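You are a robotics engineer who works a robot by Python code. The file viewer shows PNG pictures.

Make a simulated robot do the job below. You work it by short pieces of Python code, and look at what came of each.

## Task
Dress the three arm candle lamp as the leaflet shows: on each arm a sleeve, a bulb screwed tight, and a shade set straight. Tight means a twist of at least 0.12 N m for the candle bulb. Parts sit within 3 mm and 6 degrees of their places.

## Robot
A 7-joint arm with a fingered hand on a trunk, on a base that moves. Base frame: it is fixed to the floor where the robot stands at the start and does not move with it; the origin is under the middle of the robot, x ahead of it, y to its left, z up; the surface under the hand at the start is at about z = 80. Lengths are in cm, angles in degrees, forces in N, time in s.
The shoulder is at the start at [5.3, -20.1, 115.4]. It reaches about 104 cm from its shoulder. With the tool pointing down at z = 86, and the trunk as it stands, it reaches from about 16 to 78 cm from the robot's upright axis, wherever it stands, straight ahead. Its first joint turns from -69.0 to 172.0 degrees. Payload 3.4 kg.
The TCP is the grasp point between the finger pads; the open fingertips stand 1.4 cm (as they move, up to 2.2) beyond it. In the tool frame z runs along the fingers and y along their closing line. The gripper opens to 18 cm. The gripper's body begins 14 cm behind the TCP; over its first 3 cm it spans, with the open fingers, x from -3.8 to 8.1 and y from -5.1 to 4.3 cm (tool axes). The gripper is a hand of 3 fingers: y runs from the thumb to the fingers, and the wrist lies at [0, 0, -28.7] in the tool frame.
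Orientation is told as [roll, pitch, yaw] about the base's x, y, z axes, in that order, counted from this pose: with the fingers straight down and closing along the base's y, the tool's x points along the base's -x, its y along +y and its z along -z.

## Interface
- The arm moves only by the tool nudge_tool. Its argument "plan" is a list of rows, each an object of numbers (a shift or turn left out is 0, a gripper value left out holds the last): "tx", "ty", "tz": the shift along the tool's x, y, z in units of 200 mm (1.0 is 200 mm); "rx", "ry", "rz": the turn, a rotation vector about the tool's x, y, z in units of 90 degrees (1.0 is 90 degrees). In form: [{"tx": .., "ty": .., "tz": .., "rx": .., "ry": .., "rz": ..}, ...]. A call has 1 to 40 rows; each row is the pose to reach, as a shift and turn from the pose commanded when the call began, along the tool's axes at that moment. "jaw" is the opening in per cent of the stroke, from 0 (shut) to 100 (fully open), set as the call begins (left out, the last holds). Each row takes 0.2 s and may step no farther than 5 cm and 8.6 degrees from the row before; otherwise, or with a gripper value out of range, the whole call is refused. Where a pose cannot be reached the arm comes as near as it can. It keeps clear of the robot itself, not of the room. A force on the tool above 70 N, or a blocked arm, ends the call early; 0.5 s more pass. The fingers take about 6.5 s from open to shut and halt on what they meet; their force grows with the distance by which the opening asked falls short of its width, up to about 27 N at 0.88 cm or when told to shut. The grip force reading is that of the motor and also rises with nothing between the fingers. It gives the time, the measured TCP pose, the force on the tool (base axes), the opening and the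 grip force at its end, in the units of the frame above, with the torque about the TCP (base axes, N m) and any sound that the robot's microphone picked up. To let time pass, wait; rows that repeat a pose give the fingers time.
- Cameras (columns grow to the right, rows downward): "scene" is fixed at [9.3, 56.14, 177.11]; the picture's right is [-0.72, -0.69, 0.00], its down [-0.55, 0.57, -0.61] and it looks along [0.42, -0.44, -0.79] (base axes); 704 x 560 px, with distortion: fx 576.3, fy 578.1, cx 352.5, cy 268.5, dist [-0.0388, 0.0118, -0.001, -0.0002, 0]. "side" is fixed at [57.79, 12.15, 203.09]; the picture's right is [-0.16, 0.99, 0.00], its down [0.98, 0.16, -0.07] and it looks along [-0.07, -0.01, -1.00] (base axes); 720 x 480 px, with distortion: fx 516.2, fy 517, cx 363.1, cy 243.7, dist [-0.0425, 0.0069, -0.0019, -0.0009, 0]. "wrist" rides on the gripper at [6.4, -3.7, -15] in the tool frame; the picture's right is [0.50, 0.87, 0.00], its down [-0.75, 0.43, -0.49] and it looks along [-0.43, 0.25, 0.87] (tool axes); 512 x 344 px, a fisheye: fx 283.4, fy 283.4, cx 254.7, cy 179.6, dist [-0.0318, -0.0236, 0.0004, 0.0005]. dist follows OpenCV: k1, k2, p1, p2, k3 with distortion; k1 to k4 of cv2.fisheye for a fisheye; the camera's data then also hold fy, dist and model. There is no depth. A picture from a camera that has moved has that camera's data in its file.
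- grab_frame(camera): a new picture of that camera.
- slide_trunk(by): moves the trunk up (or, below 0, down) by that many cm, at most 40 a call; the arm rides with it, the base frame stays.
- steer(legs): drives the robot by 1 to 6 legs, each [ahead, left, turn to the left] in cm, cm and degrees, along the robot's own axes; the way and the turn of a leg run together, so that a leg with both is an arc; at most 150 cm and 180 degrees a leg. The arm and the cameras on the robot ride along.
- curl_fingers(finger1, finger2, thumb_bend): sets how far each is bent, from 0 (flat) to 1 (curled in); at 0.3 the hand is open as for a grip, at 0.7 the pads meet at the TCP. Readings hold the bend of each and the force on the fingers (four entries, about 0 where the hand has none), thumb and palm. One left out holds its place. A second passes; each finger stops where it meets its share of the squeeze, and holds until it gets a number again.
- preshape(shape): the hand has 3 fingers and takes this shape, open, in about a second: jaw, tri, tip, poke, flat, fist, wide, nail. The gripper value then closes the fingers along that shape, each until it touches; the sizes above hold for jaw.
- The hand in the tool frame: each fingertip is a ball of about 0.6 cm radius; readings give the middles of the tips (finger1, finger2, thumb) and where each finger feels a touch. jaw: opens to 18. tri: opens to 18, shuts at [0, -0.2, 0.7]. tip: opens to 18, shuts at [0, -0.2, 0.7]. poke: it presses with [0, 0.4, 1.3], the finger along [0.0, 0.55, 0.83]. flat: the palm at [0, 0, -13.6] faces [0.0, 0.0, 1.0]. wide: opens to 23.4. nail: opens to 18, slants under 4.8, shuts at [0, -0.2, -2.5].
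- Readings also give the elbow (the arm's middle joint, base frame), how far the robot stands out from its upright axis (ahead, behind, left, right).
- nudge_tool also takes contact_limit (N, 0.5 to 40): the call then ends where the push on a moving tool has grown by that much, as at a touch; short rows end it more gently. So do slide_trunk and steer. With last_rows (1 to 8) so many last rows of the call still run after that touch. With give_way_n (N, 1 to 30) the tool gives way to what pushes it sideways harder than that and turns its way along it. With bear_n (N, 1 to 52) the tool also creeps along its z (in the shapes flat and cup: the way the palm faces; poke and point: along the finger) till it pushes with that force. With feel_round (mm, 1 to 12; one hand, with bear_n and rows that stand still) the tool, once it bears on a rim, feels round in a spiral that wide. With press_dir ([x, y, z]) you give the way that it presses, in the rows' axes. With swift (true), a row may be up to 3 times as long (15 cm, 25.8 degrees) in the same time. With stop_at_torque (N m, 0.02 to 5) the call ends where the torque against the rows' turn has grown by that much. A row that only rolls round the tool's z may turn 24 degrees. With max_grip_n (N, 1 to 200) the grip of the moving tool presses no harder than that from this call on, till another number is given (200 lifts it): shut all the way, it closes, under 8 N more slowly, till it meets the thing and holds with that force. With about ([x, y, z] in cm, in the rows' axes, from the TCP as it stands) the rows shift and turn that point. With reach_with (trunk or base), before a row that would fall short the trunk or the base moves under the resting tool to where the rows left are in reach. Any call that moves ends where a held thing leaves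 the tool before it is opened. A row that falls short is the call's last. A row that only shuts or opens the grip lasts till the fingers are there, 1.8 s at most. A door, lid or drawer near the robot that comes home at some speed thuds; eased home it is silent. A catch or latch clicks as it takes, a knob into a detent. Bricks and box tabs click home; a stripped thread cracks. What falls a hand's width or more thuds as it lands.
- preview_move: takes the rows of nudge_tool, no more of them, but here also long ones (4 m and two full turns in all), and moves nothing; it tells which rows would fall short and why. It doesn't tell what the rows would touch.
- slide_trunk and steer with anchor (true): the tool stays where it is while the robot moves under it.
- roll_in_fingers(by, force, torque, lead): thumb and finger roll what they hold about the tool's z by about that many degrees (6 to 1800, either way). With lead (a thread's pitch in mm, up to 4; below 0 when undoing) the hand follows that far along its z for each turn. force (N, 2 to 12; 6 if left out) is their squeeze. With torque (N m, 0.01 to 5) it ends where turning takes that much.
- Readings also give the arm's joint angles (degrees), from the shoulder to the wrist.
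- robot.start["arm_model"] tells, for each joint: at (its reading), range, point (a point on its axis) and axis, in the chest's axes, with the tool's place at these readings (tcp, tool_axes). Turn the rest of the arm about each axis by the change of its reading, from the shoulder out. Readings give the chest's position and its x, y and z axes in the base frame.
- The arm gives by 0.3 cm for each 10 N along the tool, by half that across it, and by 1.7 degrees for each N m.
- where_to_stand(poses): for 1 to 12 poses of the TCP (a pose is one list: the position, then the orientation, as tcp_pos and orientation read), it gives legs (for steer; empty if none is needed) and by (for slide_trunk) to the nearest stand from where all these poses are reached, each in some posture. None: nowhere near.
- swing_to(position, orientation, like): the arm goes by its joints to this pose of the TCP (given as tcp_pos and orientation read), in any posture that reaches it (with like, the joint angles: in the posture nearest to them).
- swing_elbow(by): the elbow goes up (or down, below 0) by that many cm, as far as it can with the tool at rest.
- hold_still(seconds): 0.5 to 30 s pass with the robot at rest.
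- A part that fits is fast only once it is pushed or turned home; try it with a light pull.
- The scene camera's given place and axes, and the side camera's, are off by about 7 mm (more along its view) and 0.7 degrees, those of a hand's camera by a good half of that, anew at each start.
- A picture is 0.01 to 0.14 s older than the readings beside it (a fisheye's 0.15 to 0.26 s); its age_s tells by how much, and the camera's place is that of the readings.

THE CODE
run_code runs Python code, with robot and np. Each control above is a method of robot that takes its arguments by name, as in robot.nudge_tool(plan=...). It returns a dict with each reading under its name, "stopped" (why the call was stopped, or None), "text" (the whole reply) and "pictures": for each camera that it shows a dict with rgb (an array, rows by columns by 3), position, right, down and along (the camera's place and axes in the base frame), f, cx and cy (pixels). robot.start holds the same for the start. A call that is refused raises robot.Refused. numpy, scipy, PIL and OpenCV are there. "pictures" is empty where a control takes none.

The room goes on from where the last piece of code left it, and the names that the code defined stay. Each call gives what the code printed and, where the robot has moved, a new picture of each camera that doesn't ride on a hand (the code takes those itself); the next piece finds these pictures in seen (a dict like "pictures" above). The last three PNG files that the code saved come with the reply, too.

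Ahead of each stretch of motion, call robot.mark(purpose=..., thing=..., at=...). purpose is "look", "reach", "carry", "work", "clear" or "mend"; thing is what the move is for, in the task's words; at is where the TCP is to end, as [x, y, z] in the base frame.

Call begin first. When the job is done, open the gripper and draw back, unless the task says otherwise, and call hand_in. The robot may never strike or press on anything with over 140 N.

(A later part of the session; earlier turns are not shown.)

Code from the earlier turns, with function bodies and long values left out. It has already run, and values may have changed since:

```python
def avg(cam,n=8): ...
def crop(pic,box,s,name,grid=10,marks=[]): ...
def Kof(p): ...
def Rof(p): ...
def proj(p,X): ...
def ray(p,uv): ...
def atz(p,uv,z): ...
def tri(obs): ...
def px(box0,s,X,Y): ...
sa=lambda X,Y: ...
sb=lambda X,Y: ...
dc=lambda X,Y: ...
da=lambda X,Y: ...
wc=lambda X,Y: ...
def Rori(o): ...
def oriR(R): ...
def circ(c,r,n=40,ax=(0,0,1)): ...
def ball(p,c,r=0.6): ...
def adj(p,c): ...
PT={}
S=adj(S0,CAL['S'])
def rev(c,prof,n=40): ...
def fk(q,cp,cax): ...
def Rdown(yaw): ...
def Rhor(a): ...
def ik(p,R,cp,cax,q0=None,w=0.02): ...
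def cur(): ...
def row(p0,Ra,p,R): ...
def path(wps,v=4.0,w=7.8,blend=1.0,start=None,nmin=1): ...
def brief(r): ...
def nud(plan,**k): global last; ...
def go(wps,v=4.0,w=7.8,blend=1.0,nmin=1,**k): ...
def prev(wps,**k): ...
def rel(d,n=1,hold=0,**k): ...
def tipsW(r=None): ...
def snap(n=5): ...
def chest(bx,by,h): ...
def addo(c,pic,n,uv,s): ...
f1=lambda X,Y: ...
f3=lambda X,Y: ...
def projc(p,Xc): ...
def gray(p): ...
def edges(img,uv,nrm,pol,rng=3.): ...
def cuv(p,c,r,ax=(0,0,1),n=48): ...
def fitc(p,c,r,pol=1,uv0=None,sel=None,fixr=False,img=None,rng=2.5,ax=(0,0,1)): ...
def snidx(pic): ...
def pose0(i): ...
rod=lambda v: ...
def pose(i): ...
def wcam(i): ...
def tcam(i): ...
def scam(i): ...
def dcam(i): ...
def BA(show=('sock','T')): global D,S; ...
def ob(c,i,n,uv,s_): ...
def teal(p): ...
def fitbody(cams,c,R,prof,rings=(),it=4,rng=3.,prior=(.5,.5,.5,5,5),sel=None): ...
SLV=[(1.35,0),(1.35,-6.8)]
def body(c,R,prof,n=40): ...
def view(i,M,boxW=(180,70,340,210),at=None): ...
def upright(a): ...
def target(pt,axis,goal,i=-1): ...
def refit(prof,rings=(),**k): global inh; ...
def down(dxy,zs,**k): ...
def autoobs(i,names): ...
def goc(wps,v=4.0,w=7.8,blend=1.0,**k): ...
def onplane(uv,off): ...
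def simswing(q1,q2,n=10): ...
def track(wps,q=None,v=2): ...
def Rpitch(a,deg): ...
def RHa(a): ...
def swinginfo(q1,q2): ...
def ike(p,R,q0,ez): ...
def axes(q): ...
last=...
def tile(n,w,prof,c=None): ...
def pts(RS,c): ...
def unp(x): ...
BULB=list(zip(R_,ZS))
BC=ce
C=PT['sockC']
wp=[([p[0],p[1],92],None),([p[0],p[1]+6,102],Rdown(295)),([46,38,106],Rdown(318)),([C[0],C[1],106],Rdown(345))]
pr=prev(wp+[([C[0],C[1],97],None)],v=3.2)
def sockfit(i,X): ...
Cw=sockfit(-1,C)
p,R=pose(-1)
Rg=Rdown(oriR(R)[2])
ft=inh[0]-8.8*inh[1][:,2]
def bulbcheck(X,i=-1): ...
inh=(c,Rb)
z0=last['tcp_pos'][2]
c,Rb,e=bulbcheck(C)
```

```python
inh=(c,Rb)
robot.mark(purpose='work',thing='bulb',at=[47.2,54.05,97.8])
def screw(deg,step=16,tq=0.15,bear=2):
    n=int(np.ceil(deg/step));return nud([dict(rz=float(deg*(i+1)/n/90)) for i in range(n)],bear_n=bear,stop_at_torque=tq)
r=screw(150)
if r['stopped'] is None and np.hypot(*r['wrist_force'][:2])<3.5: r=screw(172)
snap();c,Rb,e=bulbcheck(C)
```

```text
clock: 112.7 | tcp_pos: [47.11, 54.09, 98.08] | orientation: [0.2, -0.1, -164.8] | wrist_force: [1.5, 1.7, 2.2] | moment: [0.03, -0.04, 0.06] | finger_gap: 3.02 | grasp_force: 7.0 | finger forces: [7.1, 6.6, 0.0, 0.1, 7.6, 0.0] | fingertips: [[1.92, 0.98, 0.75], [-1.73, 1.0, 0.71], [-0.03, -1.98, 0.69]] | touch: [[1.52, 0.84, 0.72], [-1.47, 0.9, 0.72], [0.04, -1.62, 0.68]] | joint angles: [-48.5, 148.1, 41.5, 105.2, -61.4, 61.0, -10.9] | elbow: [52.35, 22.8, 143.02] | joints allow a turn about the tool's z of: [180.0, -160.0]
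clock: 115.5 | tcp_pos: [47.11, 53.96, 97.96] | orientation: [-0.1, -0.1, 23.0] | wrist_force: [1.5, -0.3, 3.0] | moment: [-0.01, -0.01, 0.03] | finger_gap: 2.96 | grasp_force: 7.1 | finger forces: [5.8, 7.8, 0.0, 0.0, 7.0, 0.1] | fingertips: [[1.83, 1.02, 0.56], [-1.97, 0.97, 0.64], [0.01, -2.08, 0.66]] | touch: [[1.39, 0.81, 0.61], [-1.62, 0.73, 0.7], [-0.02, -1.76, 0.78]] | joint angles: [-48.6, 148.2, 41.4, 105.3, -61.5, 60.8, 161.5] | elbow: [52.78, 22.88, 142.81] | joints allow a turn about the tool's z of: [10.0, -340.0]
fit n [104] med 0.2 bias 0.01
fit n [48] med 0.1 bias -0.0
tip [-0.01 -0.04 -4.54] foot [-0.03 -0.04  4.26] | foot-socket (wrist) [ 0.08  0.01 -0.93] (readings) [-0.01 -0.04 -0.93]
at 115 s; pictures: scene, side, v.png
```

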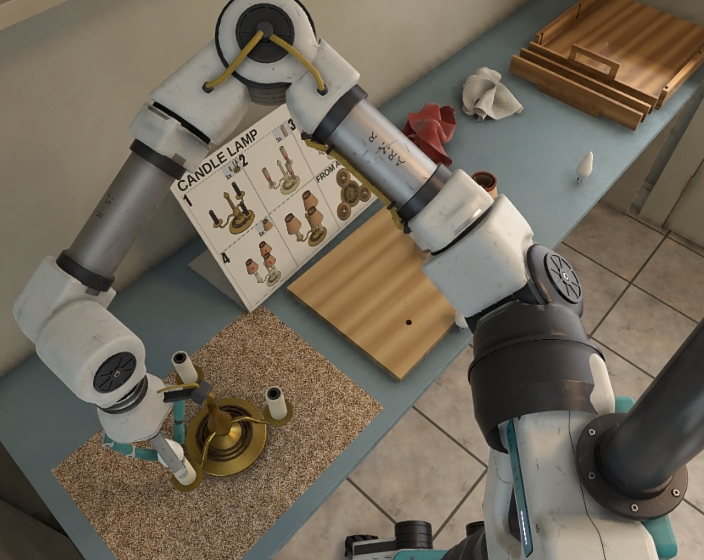

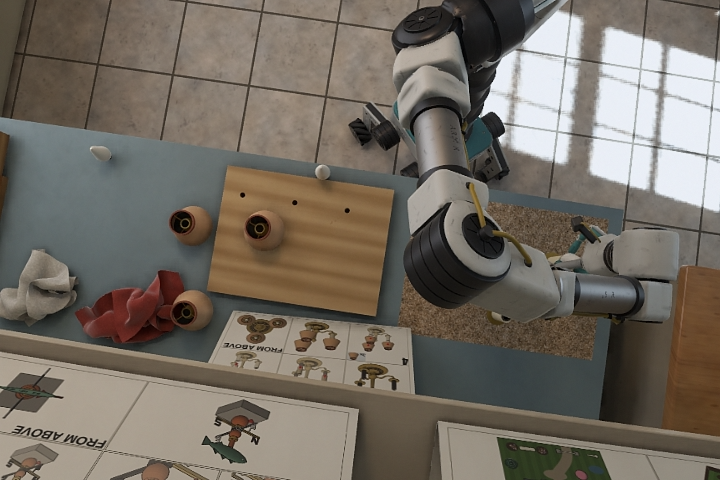

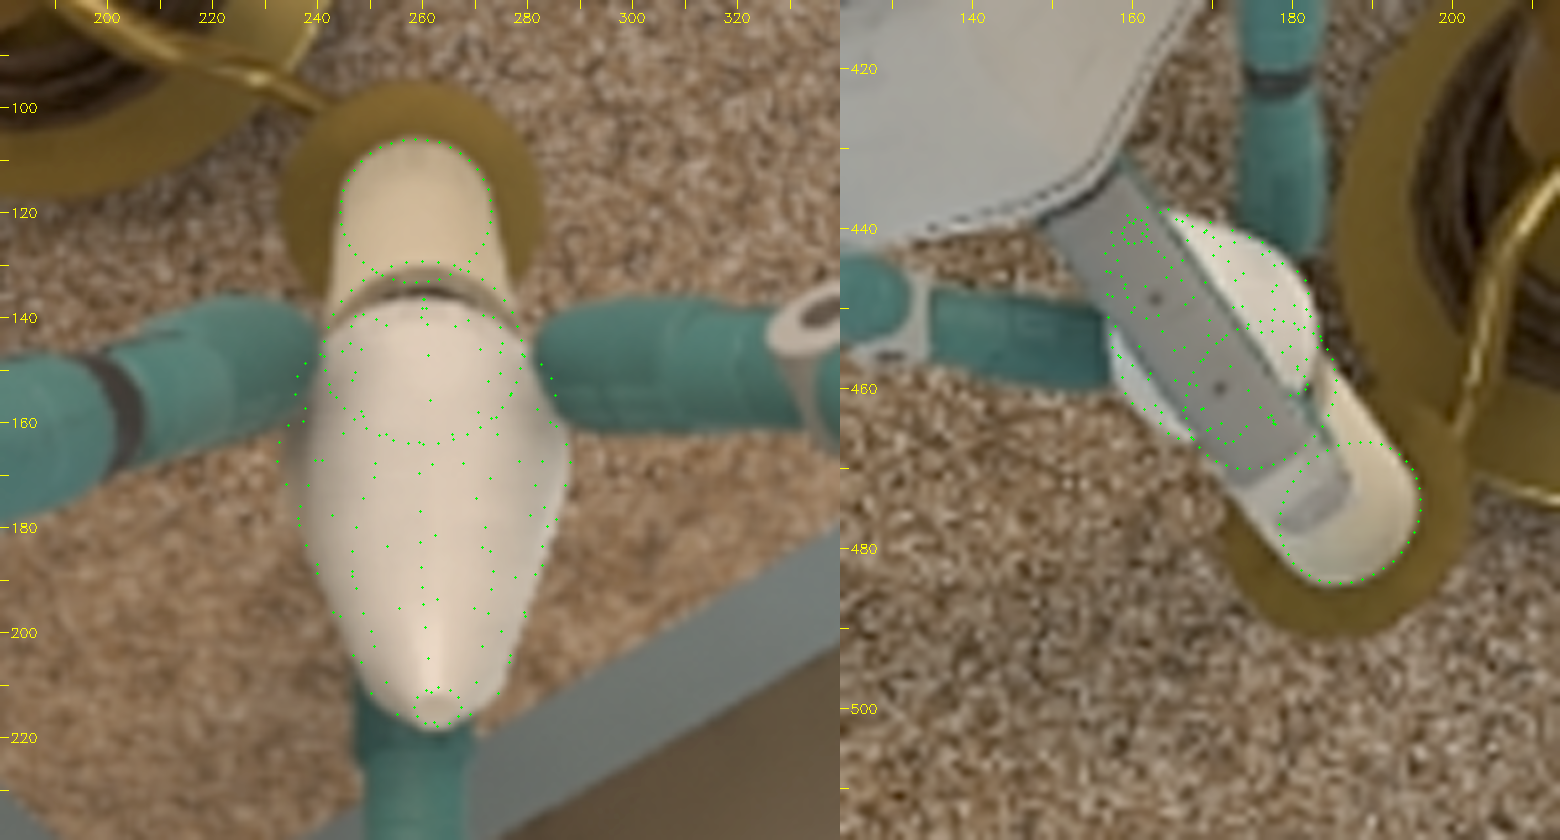

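```python
def rewind(deg,grip=7):
    n=int(np.ceil(deg/23.5));nud([{}]+[dict(rz=float(-deg*(i+1)/n/90)) for i in range(n)],jaw=24)
    nud([{}],jaw=0,max_grip_n=grip)
rewind(322)
r=screw(322,step=14)
snap();c,Rb,e=bulbcheck(C)
```

```text
clock: 119.9 | tcp_pos: [47.14, 54.07, 97.83] | orientation: [0.0, 0.3, -14.6] | wrist_force: [0.5, -0.2, 0.2] | moment: [0.0, 0.0, 0.04] | finger_gap: 4.26 | grasp_force: 0.0 | finger forces: [0.0, 0.0, 0.1, 0.0, 0.0, 0.0] | fingertips: [[2.46, 1.36, 0.76], [-2.39, 1.34, 0.7], [0.0, -2.74, 0.67]] | joint angles: [-60.3, 141.2, 58.4, 104.5, -72.3, 72.4, -155.5] | elbow: [55.82, 21.05, 136.58] | joints allow a turn about the tool's z of: [330.0, -10.0]
clock: 121.4 | tcp_pos: [47.17, 54.04, 97.84] | orientation: [0.0, 0.2, -14.8] | wrist_force: [-0.6, -0.6, 0.1] | mean force: [-0.12, -0.4, 0.27] | moment: [0.02, -0.01, -0.03] | finger_gap: 3.01 | grasp_force: 7.2 | finger forces: [6.1, 6.8, 0.0, 0.0, 7.6, 0.1] | fingertips: [[1.88, 0.91, 0.71], [-1.84, 1.09, 0.7], [-0.01, -1.97, 0.69]] | touch: [[1.44, 0.81, 0.74], [-1.47, 0.92, 0.67], [-0.02, -1.65, 0.62]] | joint angles: [-60.3, 141.2, 58.4, 104.4, -72.3, 72.5, -155.4] | elbow: [55.82, 21.05, 136.58] | joints allow a turn about the tool's z of: [330.0, -10.0]
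clock: 126.6 | tcp_pos: [47.13, 54.08, 97.53] | orientation: [-0.1, 0.1, 23.2] | wrist_force: [0.7, -1.9, 1.0] | moment: [0.01, -0.03, 0.01] | finger_gap: 3.08 | grasp_force: 7.1 | finger forces: [5.6, 6.6, 0.0, 0.1, 8.5, 0.0] | fingertips: [[1.71, 1.0, 0.72], [-1.92, 0.94, 0.63], [-0.05, -2.15, 0.7]] | touch: [[1.35, 0.74, 0.66], [-1.64, 0.79, 0.76], [0.0, -1.68, 0.7]] | joint angles: [-49.0, 148.3, 41.4, 105.3, -61.6, 60.6, 161.4] | elbow: [52.56, 23.05, 142.98] | joints allow a turn about the tool's z of: [10.0, -340.0]
fit n [108] med 0.19 bias 0.0
fit n [47] med 0.1 bias 0.0
tip [-0.14  0.02 -4.55] foot [-0.08  0.    4.25] | foot-socket (wrist) [ 0.08  0.07 -1.35] (readings) [-0.02  0.11 -1.35]
at 127 s; pictures: scene, side, v.png
```

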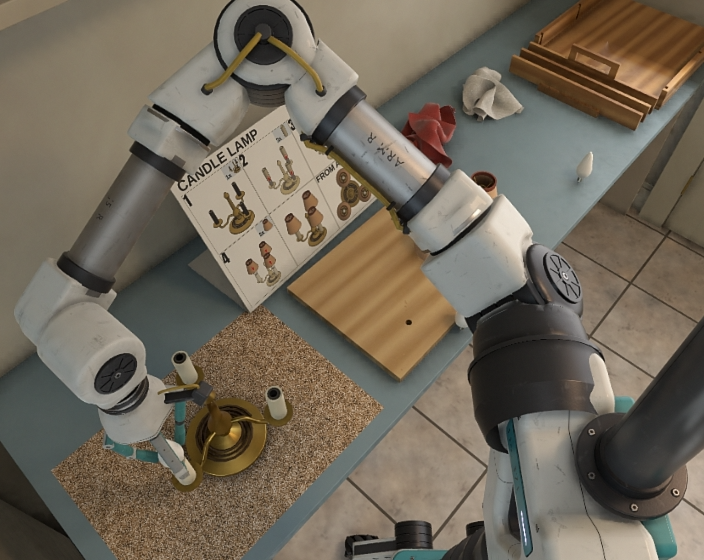

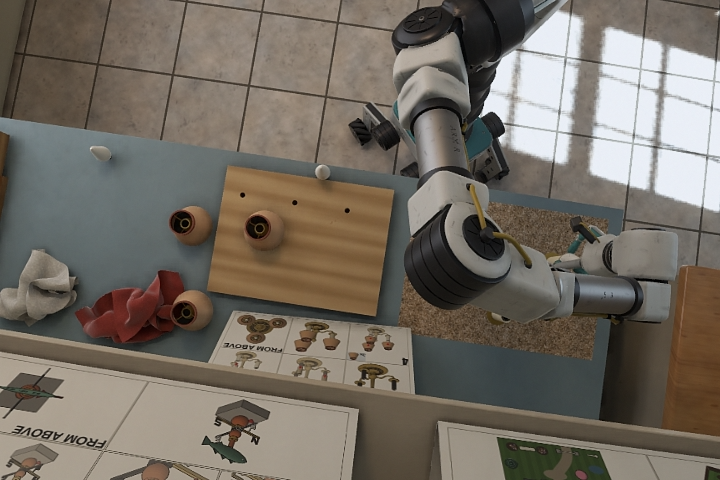

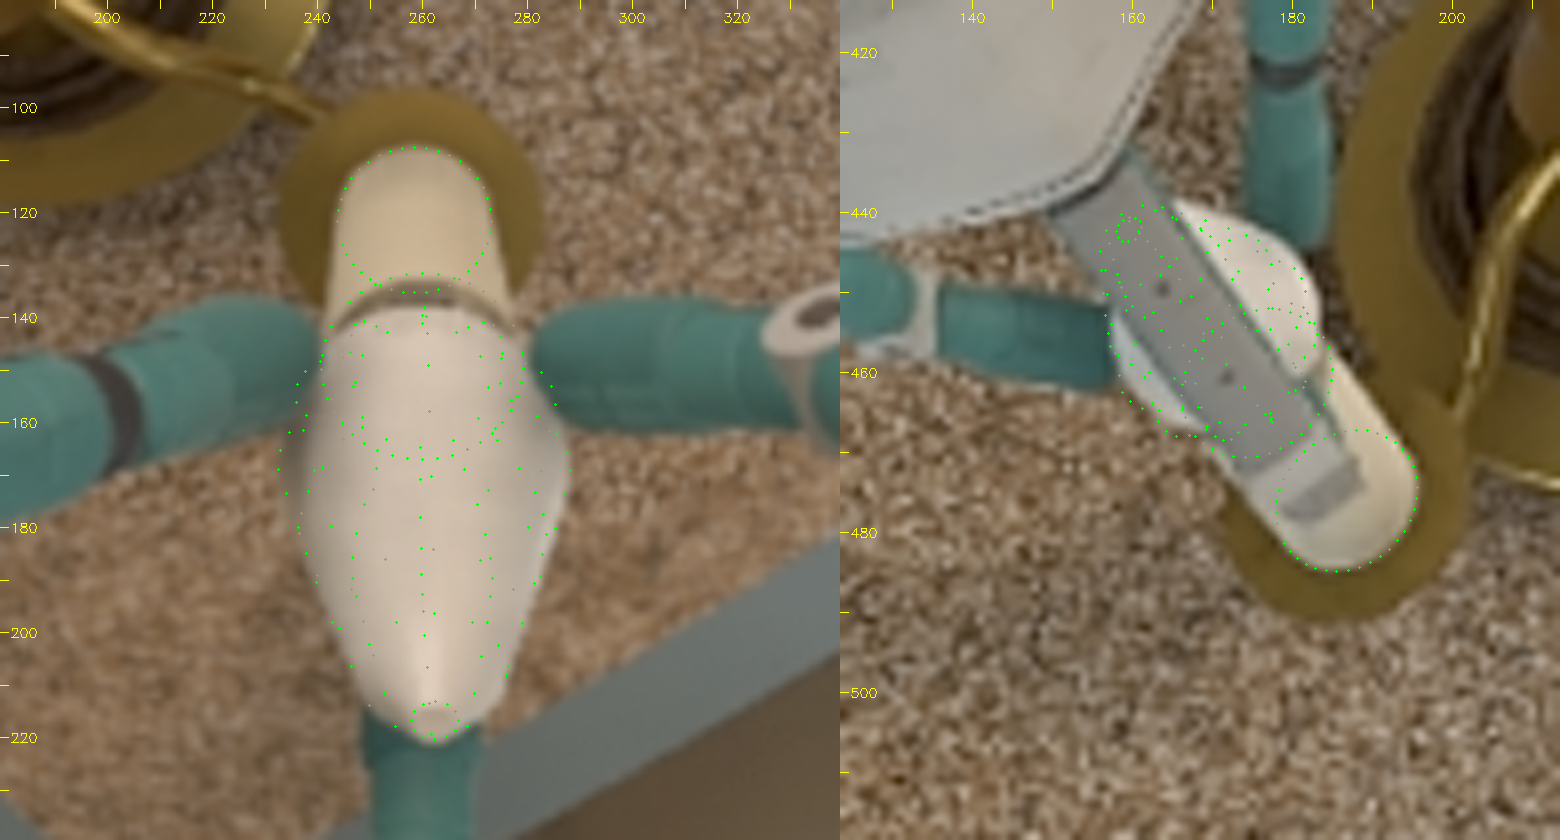

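```python
rewind(310)
r=screw(310,step=8)
last=robot.hold_still(seconds=0.5);brief(last)
snap();c,Rb,e=bulbcheck(C)
```

```text
clock: 131.0 | tcp_pos: [47.24, 53.99, 97.6] | orientation: [0.0, 0.2, -26.7] | wrist_force: [0.0, 0.4, -0.8] | moment: [0.01, 0.0, -0.02] | finger_gap: 4.21 | grasp_force: 0.1 | finger forces: [0.0, 0.1, 0.0, 0.0, 0.0, 0.0] | fingertips: [[2.43, 1.42, 0.68], [-2.45, 1.45, 0.64], [-0.01, -2.77, 0.75]] | joint angles: [-60.0, 141.4, 57.6, 104.4, -72.1, 71.8, -143.6] | elbow: [55.9, 21.14, 136.56] | joints allow a turn about the tool's z of: [320.0, -30.0]
clock: 132.1 | tcp_pos: [47.21, 53.95, 97.59] | orientation: [0.0, 0.1, -26.9] | wrist_force: [-0.6, -0.1, 0.4] | mean force: [-0.25, -0.46, 0.47] | moment: [0.02, -0.02, 0.0] | finger_gap: 2.82 | grasp_force: 6.8 | finger forces: [5.4, 6.4, 0.1, 0.1, 7.5, 0.0] | fingertips: [[1.8, 1.08, 0.73], [-1.78, 1.04, 0.71], [0.01, -1.95, 0.7]] | touch: [[1.36, 0.77, 0.71], [-1.54, 0.92, 0.72], [-0.17, -1.61, 0.69]] | joint angles: [-60.0, 141.4, 57.6, 104.4, -72.1, 71.8, -143.4] | elbow: [55.9, 21.14, 136.56] | joints allow a turn about the tool's z of: [320.0, -30.0]
clock: 140.4 | tcp_pos: [47.02, 54.08, 97.3] | orientation: [0.0, -0.1, 23.1] | wrist_force: [0.1, 0.9, 1.2] | moment: [-0.01, 0.0, 0.02] | finger_gap: 2.82 | grasp_force: 7.0 | finger forces: [5.8, 7.2, 0.0, 0.1, 7.9, 0.1] | fingertips: [[1.81, 1.0, 0.7], [-1.88, 1.05, 0.76], [0.07, -2.05, 0.81]] | touch: [[1.36, 0.75, 0.71], [-1.6, 0.76, 0.75], [-0.03, -1.71, 0.8]] | joint angles: [-48.9, 148.2, 41.0, 105.5, -61.8, 60.0, 161.5] | elbow: [52.72, 22.96, 143.17] | joints allow a turn about the tool's z of: [10.0, -340.0]
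clock: 140.9 | tcp_pos: [47.03, 54.06, 97.3] | orientation: [0.1, -0.1, 23.2] | wrist_force: [-0.5, 0.4, 1.4] | mean force: [0.01, 0.05, 0.85] | moment: [0.02, 0.03, 0.02] | finger_gap: 2.81 | grasp_force: 7.3 | finger forces: [6.2, 7.2, 0.1, 0.0, 7.7, 0.0] | fingertips: [[1.81, 1.0, 0.7], [-1.88, 1.05, 0.76], [0.07, -2.05, 0.81]] | touch: [[1.46, 0.75, 0.73], [-1.51, 0.81, 0.72], [-0.14, -1.71, 0.78]] | joint angles: [-50.7, 146.8, 43.7, 105.3, -63.9, 61.9, 162.6] | elbow: [53.42, 22.46, 141.97]
fit n [104] med 0.21 bias -0.01
fit n [47] med 0.09 bias -0.02
tip [-0.06 -0.   -4.62] foot [ 0.01 -0.05  4.18] | foot-socket (wrist) [ 0.07 -0.01 -1.47] (readings) [-0.1   0.09 -1.47]
at 141 s; pictures: scene, side, v.png
```

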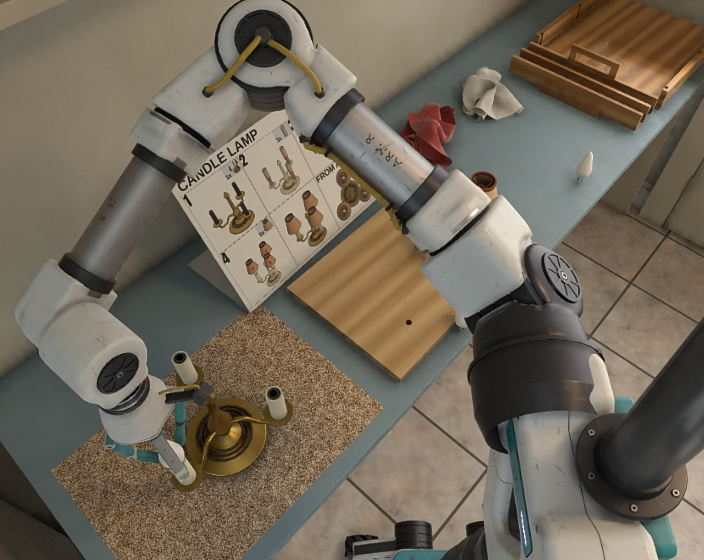

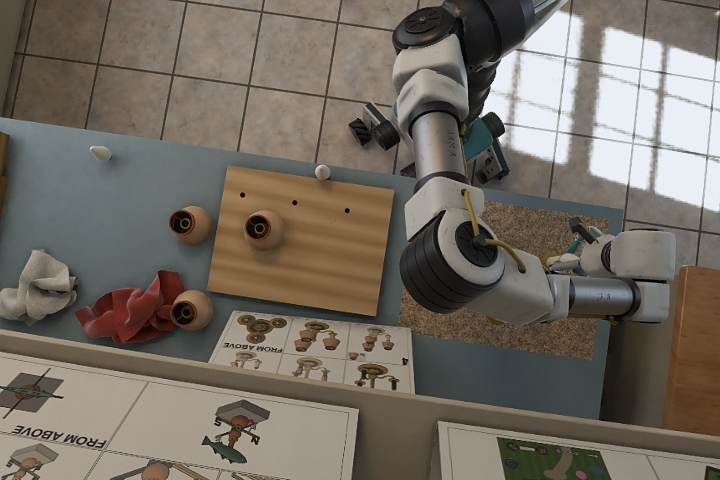

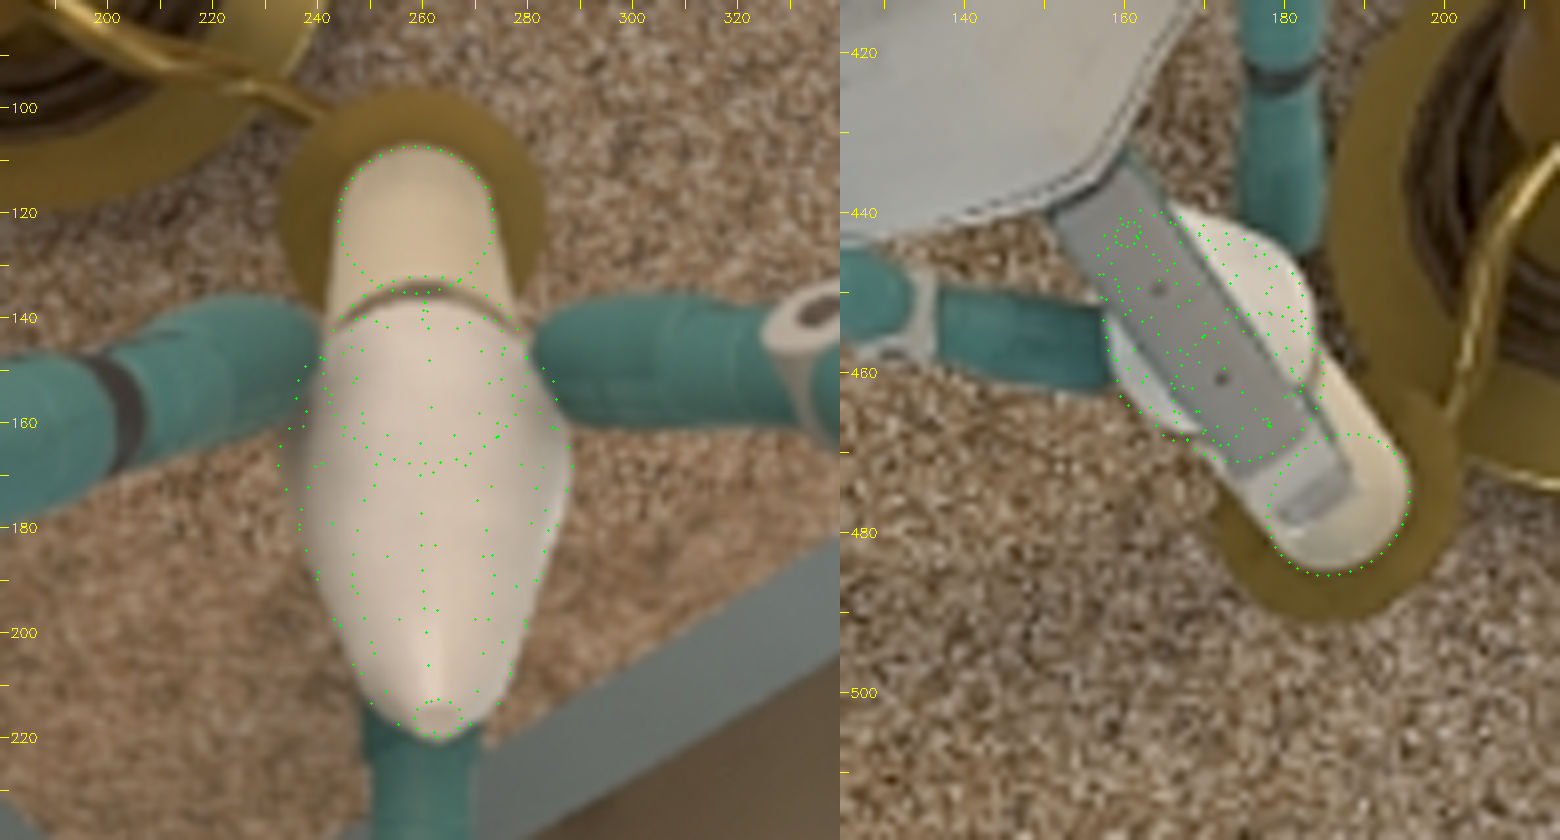

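```python
rewind(270)
r=screw(270,step=8)
last=robot.hold_still(seconds=0.5);brief(last)
snap();c,Rb,e=bulbcheck(C)
```

```text
clock: 144.9 | tcp_pos: [47.21, 53.96, 97.32] | orientation: [-0.1, -0.1, -66.7] | wrist_force: [-0.9, 0.1, -0.2] | moment: [-0.01, 0.01, 0.02] | finger_gap: 4.29 | grasp_force: 0.0 | finger forces: [0.0, 0.0, 0.1, 0.0, 0.0, 0.0] | fingertips: [[2.5, 1.41, 0.64], [-2.52, 1.35, 0.64], [-0.04, -2.72, 0.75]] | joint angles: [-60.4, 141.5, 57.5, 104.5, -72.6, 71.5, -103.3] | elbow: [56.25, 21.27, 136.61] | joints allow a turn about the tool's z of: [280.0, -70.0]
clock: 146.3 | tcp_pos: [47.19, 53.95, 97.32] | orientation: [-0.2, -0.1, -67.0] | wrist_force: [-1.1, 0.1, -0.2] | mean force: [-0.46, -0.3, -0.01] | moment: [0.04, 0.03, -0.03] | finger_gap: 2.82 | grasp_force: 5.8 | finger forces: [4.3, 5.1, 0.0, 0.0, 5.8, 0.1] | fingertips: [[1.82, 1.11, 0.7], [-1.92, 1.05, 0.69], [0.04, -1.98, 0.65]] | touch: [[1.46, 0.91, 0.7], [-1.57, 0.82, 0.73], [-0.07, -1.62, 0.74]] | joint angles: [-60.5, 141.5, 57.5, 104.5, -72.5, 71.5, -103.1] | elbow: [56.25, 21.27, 136.61] | joints allow a turn about the tool's z of: [280.0, -70.0]
clock: 150.4 | tcp_pos: [47.02, 54.09, 97.18] | orientation: [0.1, -0.2, 166.1] | wrist_force: [2.4, 1.5, 0.9] | moment: [0.02, -0.02, 0.16] | finger_gap: 2.87 | grasp_force: 7.0 | finger forces: [7.1, 5.9, 0.1, 0.1, 7.5, 0.0] | fingertips: [[1.9, 0.94, 0.74], [-1.82, 1.1, 0.73], [0.04, -1.98, 0.65]] | touch: [[1.61, 0.73, 0.65], [-1.4, 0.91, 0.66], [-0.04, -1.66, 0.71]] | joint angles: [-49.7, 148.0, 41.5, 105.2, -62.3, 60.1, 18.5] | elbow: [52.83, 22.93, 142.52] | joints allow a turn about the tool's z of: [150.0, -190.0] | stopped in row 17: the torque grew by the amount asked; the commanded pose is now the measured one
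clock: 150.9 | tcp_pos: [47.03, 54.1, 97.19] | orientation: [0.0, -0.2, 166.5] | wrist_force: [0.9, 2.3, -0.4] | mean force: [1.37, 1.87, 0.79] | moment: [0.04, 0.0, 0.17] | finger_gap: 2.84 | grasp_force: 7.0 | finger forces: [6.9, 5.2, 0.0, 0.0, 7.2, 0.1] | fingertips: [[1.9, 0.94, 0.74], [-1.8, 0.98, 0.73], [0.04, -1.98, 0.65]] | touch: [[1.6, 0.8, 0.69], [-1.4, 0.92, 0.69], [-0.02, -1.57, 0.7]] | joint angles: [-49.7, 148.0, 41.5, 105.2, -62.3, 60.1, 18.3] | elbow: [52.92, 23.0, 142.54]
fit n [121] med 0.19 bias -0.01
fit n [42] med 0.1 bias -0.08
tip [ 0.16  0.04 -4.92] foot [ 0.18 -0.03  3.88] | foot-socket (wrist) [ 0.05 -0.   -1.41] (readings) [ 0.06  0.1  -1.41]
at 151 s; pictures: scene, side, v.png
```

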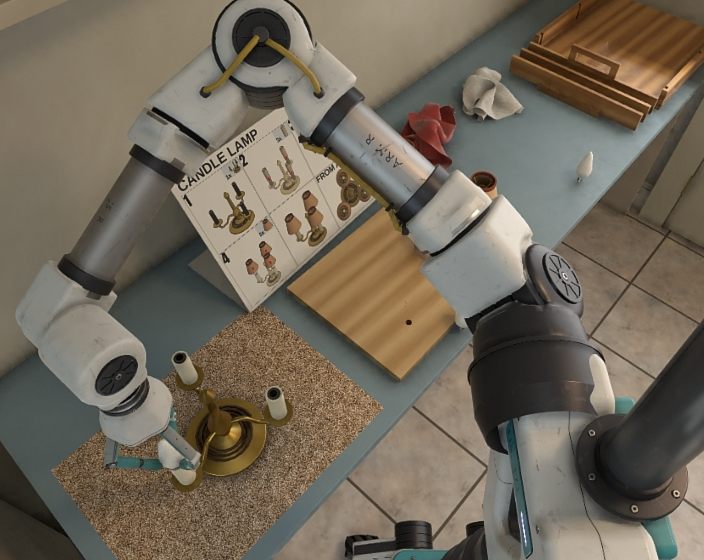

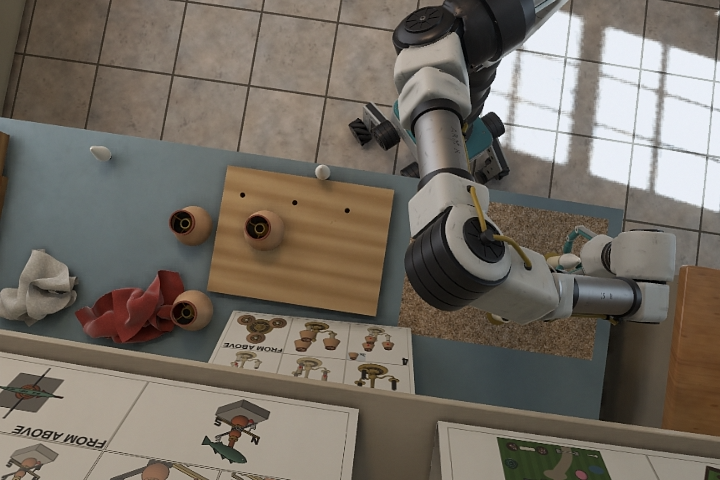

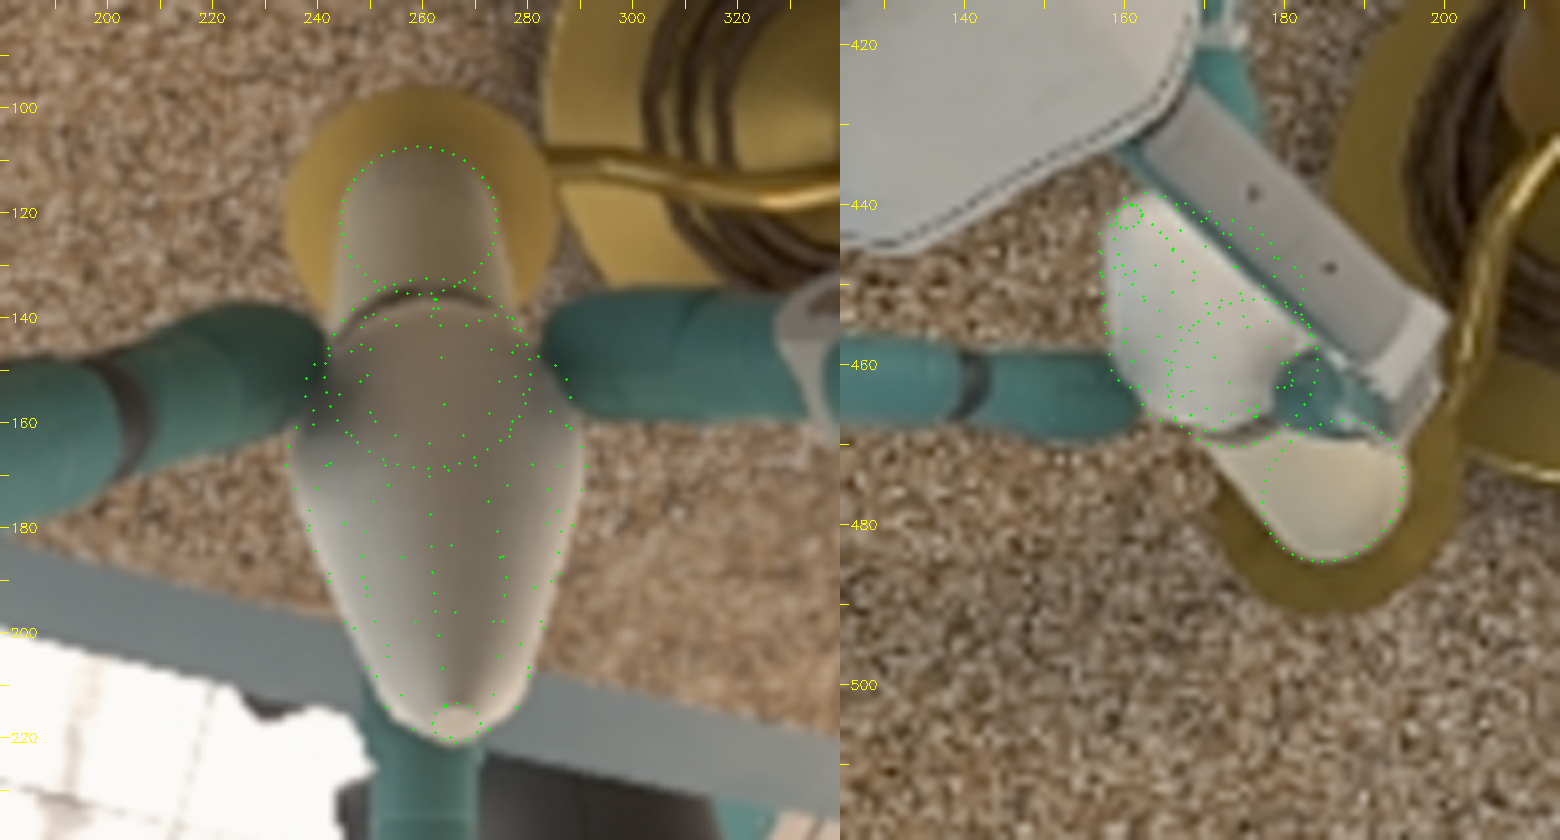

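```python
r=nud([dict(rz=float(1.5*(i+1)/90)) for i in range(4)],stop_at_torque=0.05)
snap()
def lampshift(i=-1):
    s=scam(i);out=[]
    for k in ('sockA','sockB','sockC'):
        u,r_,sd,_=fitc(s,PT[k]-[0,0,7.03],2.4,0,img=s['rgb'],rng=2.5);u0,_,_,_=fitc(S,PT[k]-[0,0,7.03],2.4,0,img=S['rgb'],rng=2.5)
        print(k,atz(s,u,87.6)-atz(s,u0,87.6),round(r_,2),round(sd,2))
lampshift()
```

```text
clock: 152.0 | tcp_pos: [47.04, 54.14, 97.18] | orientation: [-0.1, -0.4, 164.4] | wrist_force: [1.0, 1.4, 0.2] | moment: [-0.03, 0.01, 0.13] | finger_gap: 2.8 | grasp_force: 7.2 | finger forces: [7.7, 5.9, 0.0, 0.1, 6.9, 0.0] | fingertips: [[1.9, 0.94, 0.74], [-1.8, 0.98, 0.73], [0.0, -1.91, 0.71]] | touch: [[1.63, 0.87, 0.75], [-1.42, 0.89, 0.72], [-0.06, -1.61, 0.73]] | joint angles: [-51.0, 146.9, 43.4, 105.0, -63.6, 61.4, 21.1] | elbow: [53.28, 22.82, 141.56] | joints allow a turn about the tool's z of: [150.0, -190.0] | stopped in row 4: the torque grew by the amount asked; the commanded pose is now the measured one
sockA [-0.02  0.09  0.  ] 2.46 0.62
sockB [-0.04 -0.    0.  ] 2.45 0.58
sockC [-0.03  0.    0.  ] 2.42 0.65
at 152 s; pictures: scene, side
```

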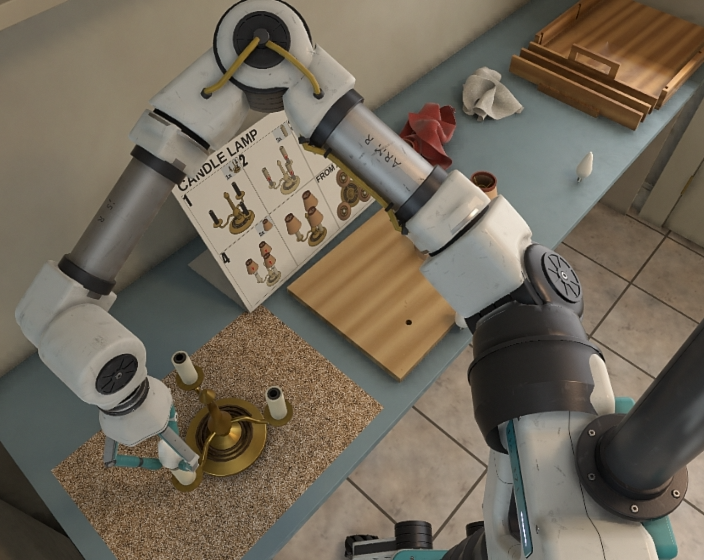

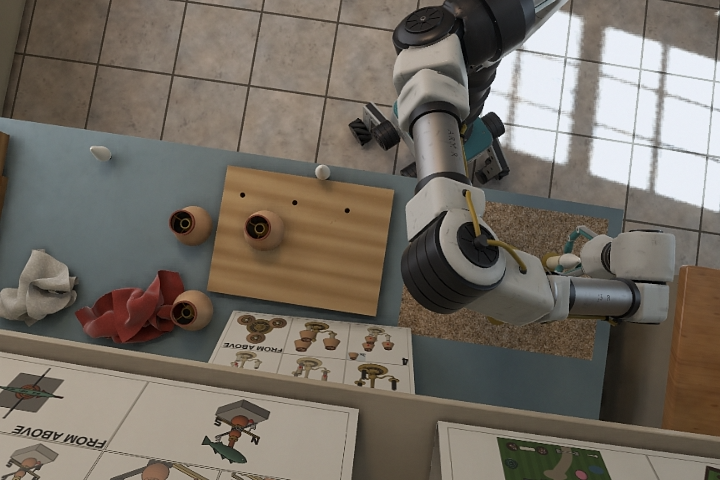

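```python
b2=BC['b2'];b3=BC['b3'];p,R=cur();cp,cax=np.array(last['chest position']),last['chest axes']
for yaw in (165,):
    wp=[([p[0],p[1],105],None),([48,44,105],None),([50,20,98],Rdown(yaw)),([42,2,94],Rdown(yaw)),([b2[0],b2[1],92.5],Rdown(yaw))]
    prev(wp+[([b2[0],b2[1],84.4],None)],v=3.5)
    Q=track(wp+[([b2[0],b2[1],84.4],None)]);
    for q in Q[-12::2]: print(q.round(),fk(q,cp,cax)[0].round(),fk(q,cp,cax)[2][3].round())
wp3=[([p[0],p[1],105],None),([50,44,105],None),([56,0,98],Rdown(150)),([b3[0],b3[1],93],Rdown(130))]
prev(wp3+[([b3[0],b3[1],84.4],None)],v=4)
Q=track(wp3+[([b3[0],b3[1],84.4],None)]);print(Q[-1].round(),fk(Q[-1],cp,cax)[2][3].round())
```

```text
25 every row is in reach
fingertips at the last pose, as now bent (base frame): [[35.9, -2.1, 83.7], [32.4, -1.1, 83.7], [34.9, 1.2, 83.7]]
[-57.  39.  81. 137. -98. 115. -36.] [43.  5. 95.] [ 21. -18. 109.]
[ -59.   31.   85.  137. -100.  115.  -44.] [42.  2. 94.] [ 15. -17. 108.]
[ -61.   23.   87.  140. -100.  114.  -51.] [38.  1. 93.] [ 10. -16. 108.]
[ -62.   15.   88.  142. -102.  112.  -57.] [35. -1. 92.] [  4. -14. 108.]
[ -61.   11.   82.  142. -108.  108.  -61.] [35. -1. 88.] [  2. -12. 107.]
[ -60.    8.   77.  140. -114.  105.  -64.] [35. -1. 85.] [  1. -11. 106.]
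34 every row is in reach
fingertips at the last pose, as now bent (base frame): [[38.6, -54.6, 83.7], [36.2, -51.8, 83.7], [39.6, -51.3, 83.7]]
[ -61.   48.  130.   22. -152.   92. -115.] [ 24. -20. 115.]
at 152 s; pictures: scene, side
```

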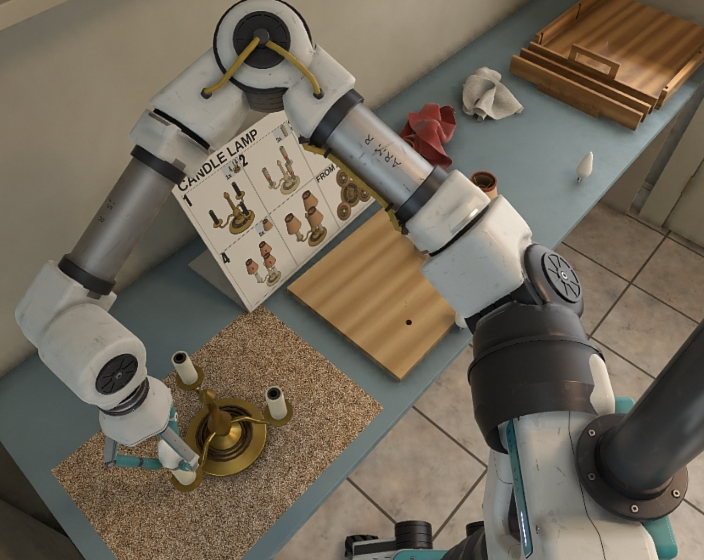

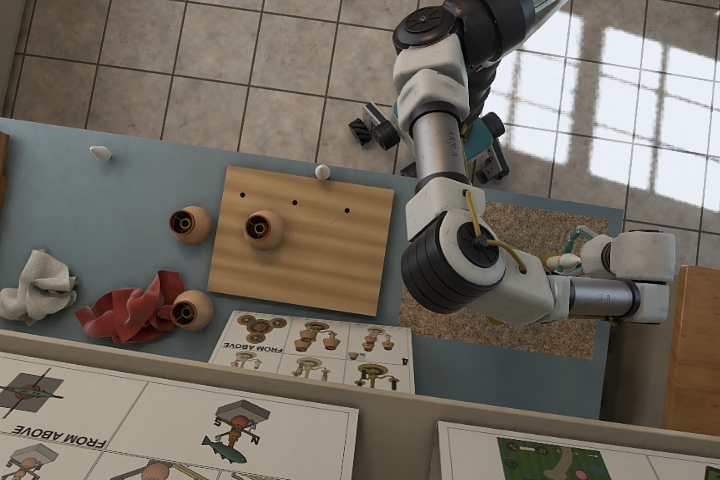

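```python
wp=[([p[0],p[1],105.5],None),([48,44,105],Rdown(175)),([50,20,98],Rdown(205)),([42,2,94],Rdown(225)),([b2[0],b2[1],92.5],Rdown(225))]
pr=prev(wp+[([b2[0],b2[1],84.4],None)],v=3.2)
if 'every row is in reach' in pr['text']:
    robot.mark(purpose='clear',thing='bulb',at=[float(p[0]),float(p[1]),105.5])
    nud([{}],jaw=30)
    robot.mark(purpose='reach',thing='bulb',at=[float(b2[0]),float(b2[1]),84.45])
    go(wp,v=3.2)
    snap()
    cw,Rw=fitbody([wcam(-1)],b2,np.eye(3),BULB,prior=(.5,.5,.002,.002,.002),rng=5,it=5);print(cw,pose(-1)[0])
    view(-1,[body(cw,Rw,BULB,16)])
```

```text
27 every row is in reach
fingertips at the last pose, as now bent (base frame): [[36.4, 0.0, 83.7], [33.8, -2.6, 83.7], [33.0, 0.7, 83.7]]
clock: 153.4 | tcp_pos: [47.02, 54.1, 97.17] | orientation: [-0.1, -0.4, 163.9] | wrist_force: [0.0, -0.3, -0.1] | mean force: [0.12, 0.45, 0.28] | moment: [-0.04, -0.01, -0.02] | finger_gap: 5.33 | grasp_force: 0.1 | finger forces: [0.0, 0.0, 0.0, 0.0, 0.0, 0.0] | fingertips: [[2.91, 1.75, 0.71], [-2.92, 1.55, 0.83], [-0.02, -3.46, 0.81]] | joint angles: [-51.0, 146.9, 43.4, 105.0, -63.6, 61.4, 21.4] | elbow: [53.28, 22.82, 141.56] | joints allow a turn about the tool's z of: [150.0, -190.0]
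clock: 159.5 | tcp_pos: [34.71, -0.67, 92.42] | orientation: [0.2, 0.1, -134.9] | wrist_force: [-0.2, 1.0, -0.2] | moment: [-0.02, 0.0, 0.01] | finger_gap: 5.33 | grasp_force: 0.1 | finger forces: [0.0, 0.0, 0.0, 0.1, 0.1, 0.0] | fingertips: [[2.91, 1.75, 0.71], [-2.92, 1.55, 0.83], [-0.02, -3.46, 0.81]] | joint angles: [-63.8, 14.8, 89.2, 143.6, -100.3, 111.4, -115.7] | elbow: [4.3, -14.82, 108.94] | joints allow a turn about the tool's z of: [290.0, -50.0]
fit n [89] med 0.11 bias -0.1
[34.78 -0.4  88.95] [34.76 -0.67 92.44]
at 160 s; pictures: scene, side, v.png
```

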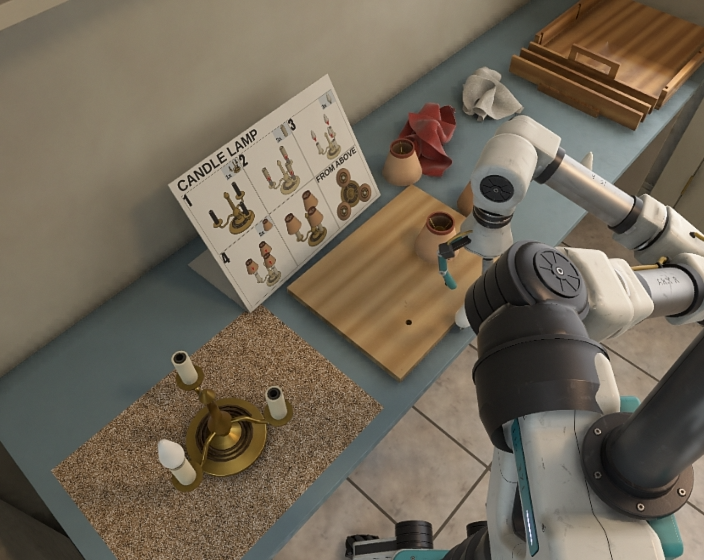

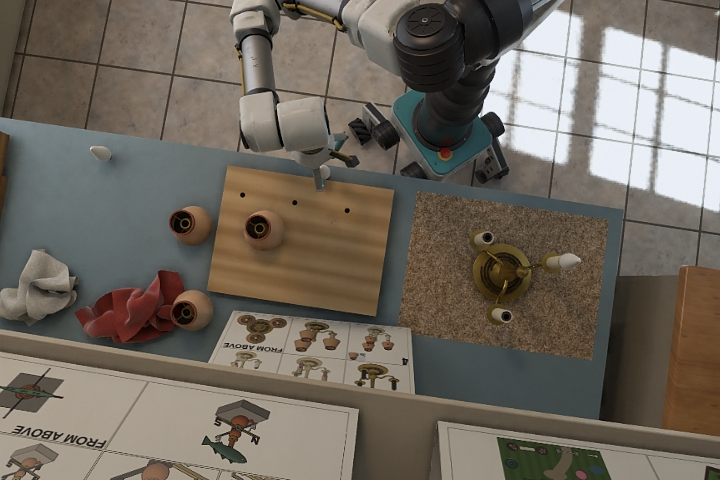

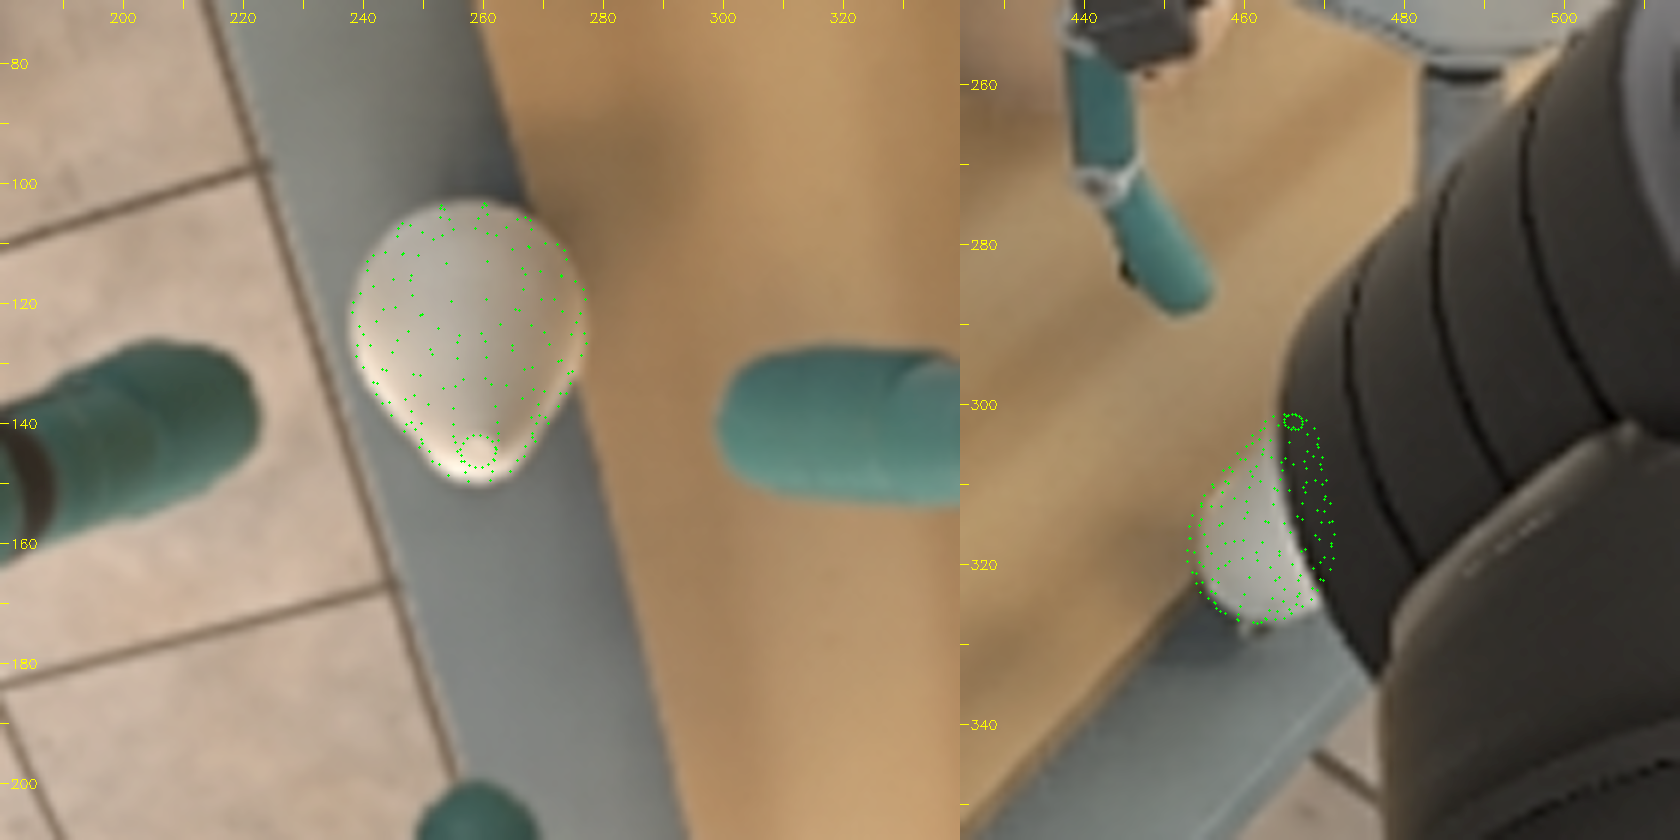

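```python
def bulbdown(cw,yaw):
    Rg=Rdown(yaw);Gp=cw-Rg@np.array([0,0.07,-4.5])
    goc([(Gp+[0,0,5.5],Rg),(Gp,Rg)],v=1.4,jaw=26)
    snap()
    c,Rb=fitbody([tcam(-1)],[0,0,-4.3],np.diag([1.,-1,-1]),BULB,prior=(.5,.5,.1,.01,.01),rng=6,it=6);print('tip in tool',c)
    p,R=pose(-1);view(-1,[body(p+R@c,R@Rb,BULB,16)],boxW=(180,100,340,240));return c,Rb
c,Rb=bulbdown(cw,225)
```

```text
clock: 161.5 | tcp_pos: [34.86, -0.43, 84.54] | orientation: [0.1, 0.1, -134.9] | wrist_force: [0.5, -1.0, -0.1] | moment: [0.01, 0.0, -0.02] | finger_gap: 4.87 | grasp_force: 0.1 | finger forces: [0.1, 0.0, 0.0, 0.0, 0.1, 0.1] | fingertips: [[2.56, 1.49, 0.77], [-2.56, 1.51, 0.7], [0.04, -2.91, 0.64]] | joint angles: [-61.3, 9.0, 75.0, 141.4, -114.8, 103.7, -121.4] | elbow: [1.32, -11.48, 106.14] | joints allow a turn about the tool's z of: [300.0, -50.0]
fit n [130] med 0.2 bias 0.0
tip in tool [-0.28  0.05 -4.31]
at 161 s; pictures: scene, side, v.png
```

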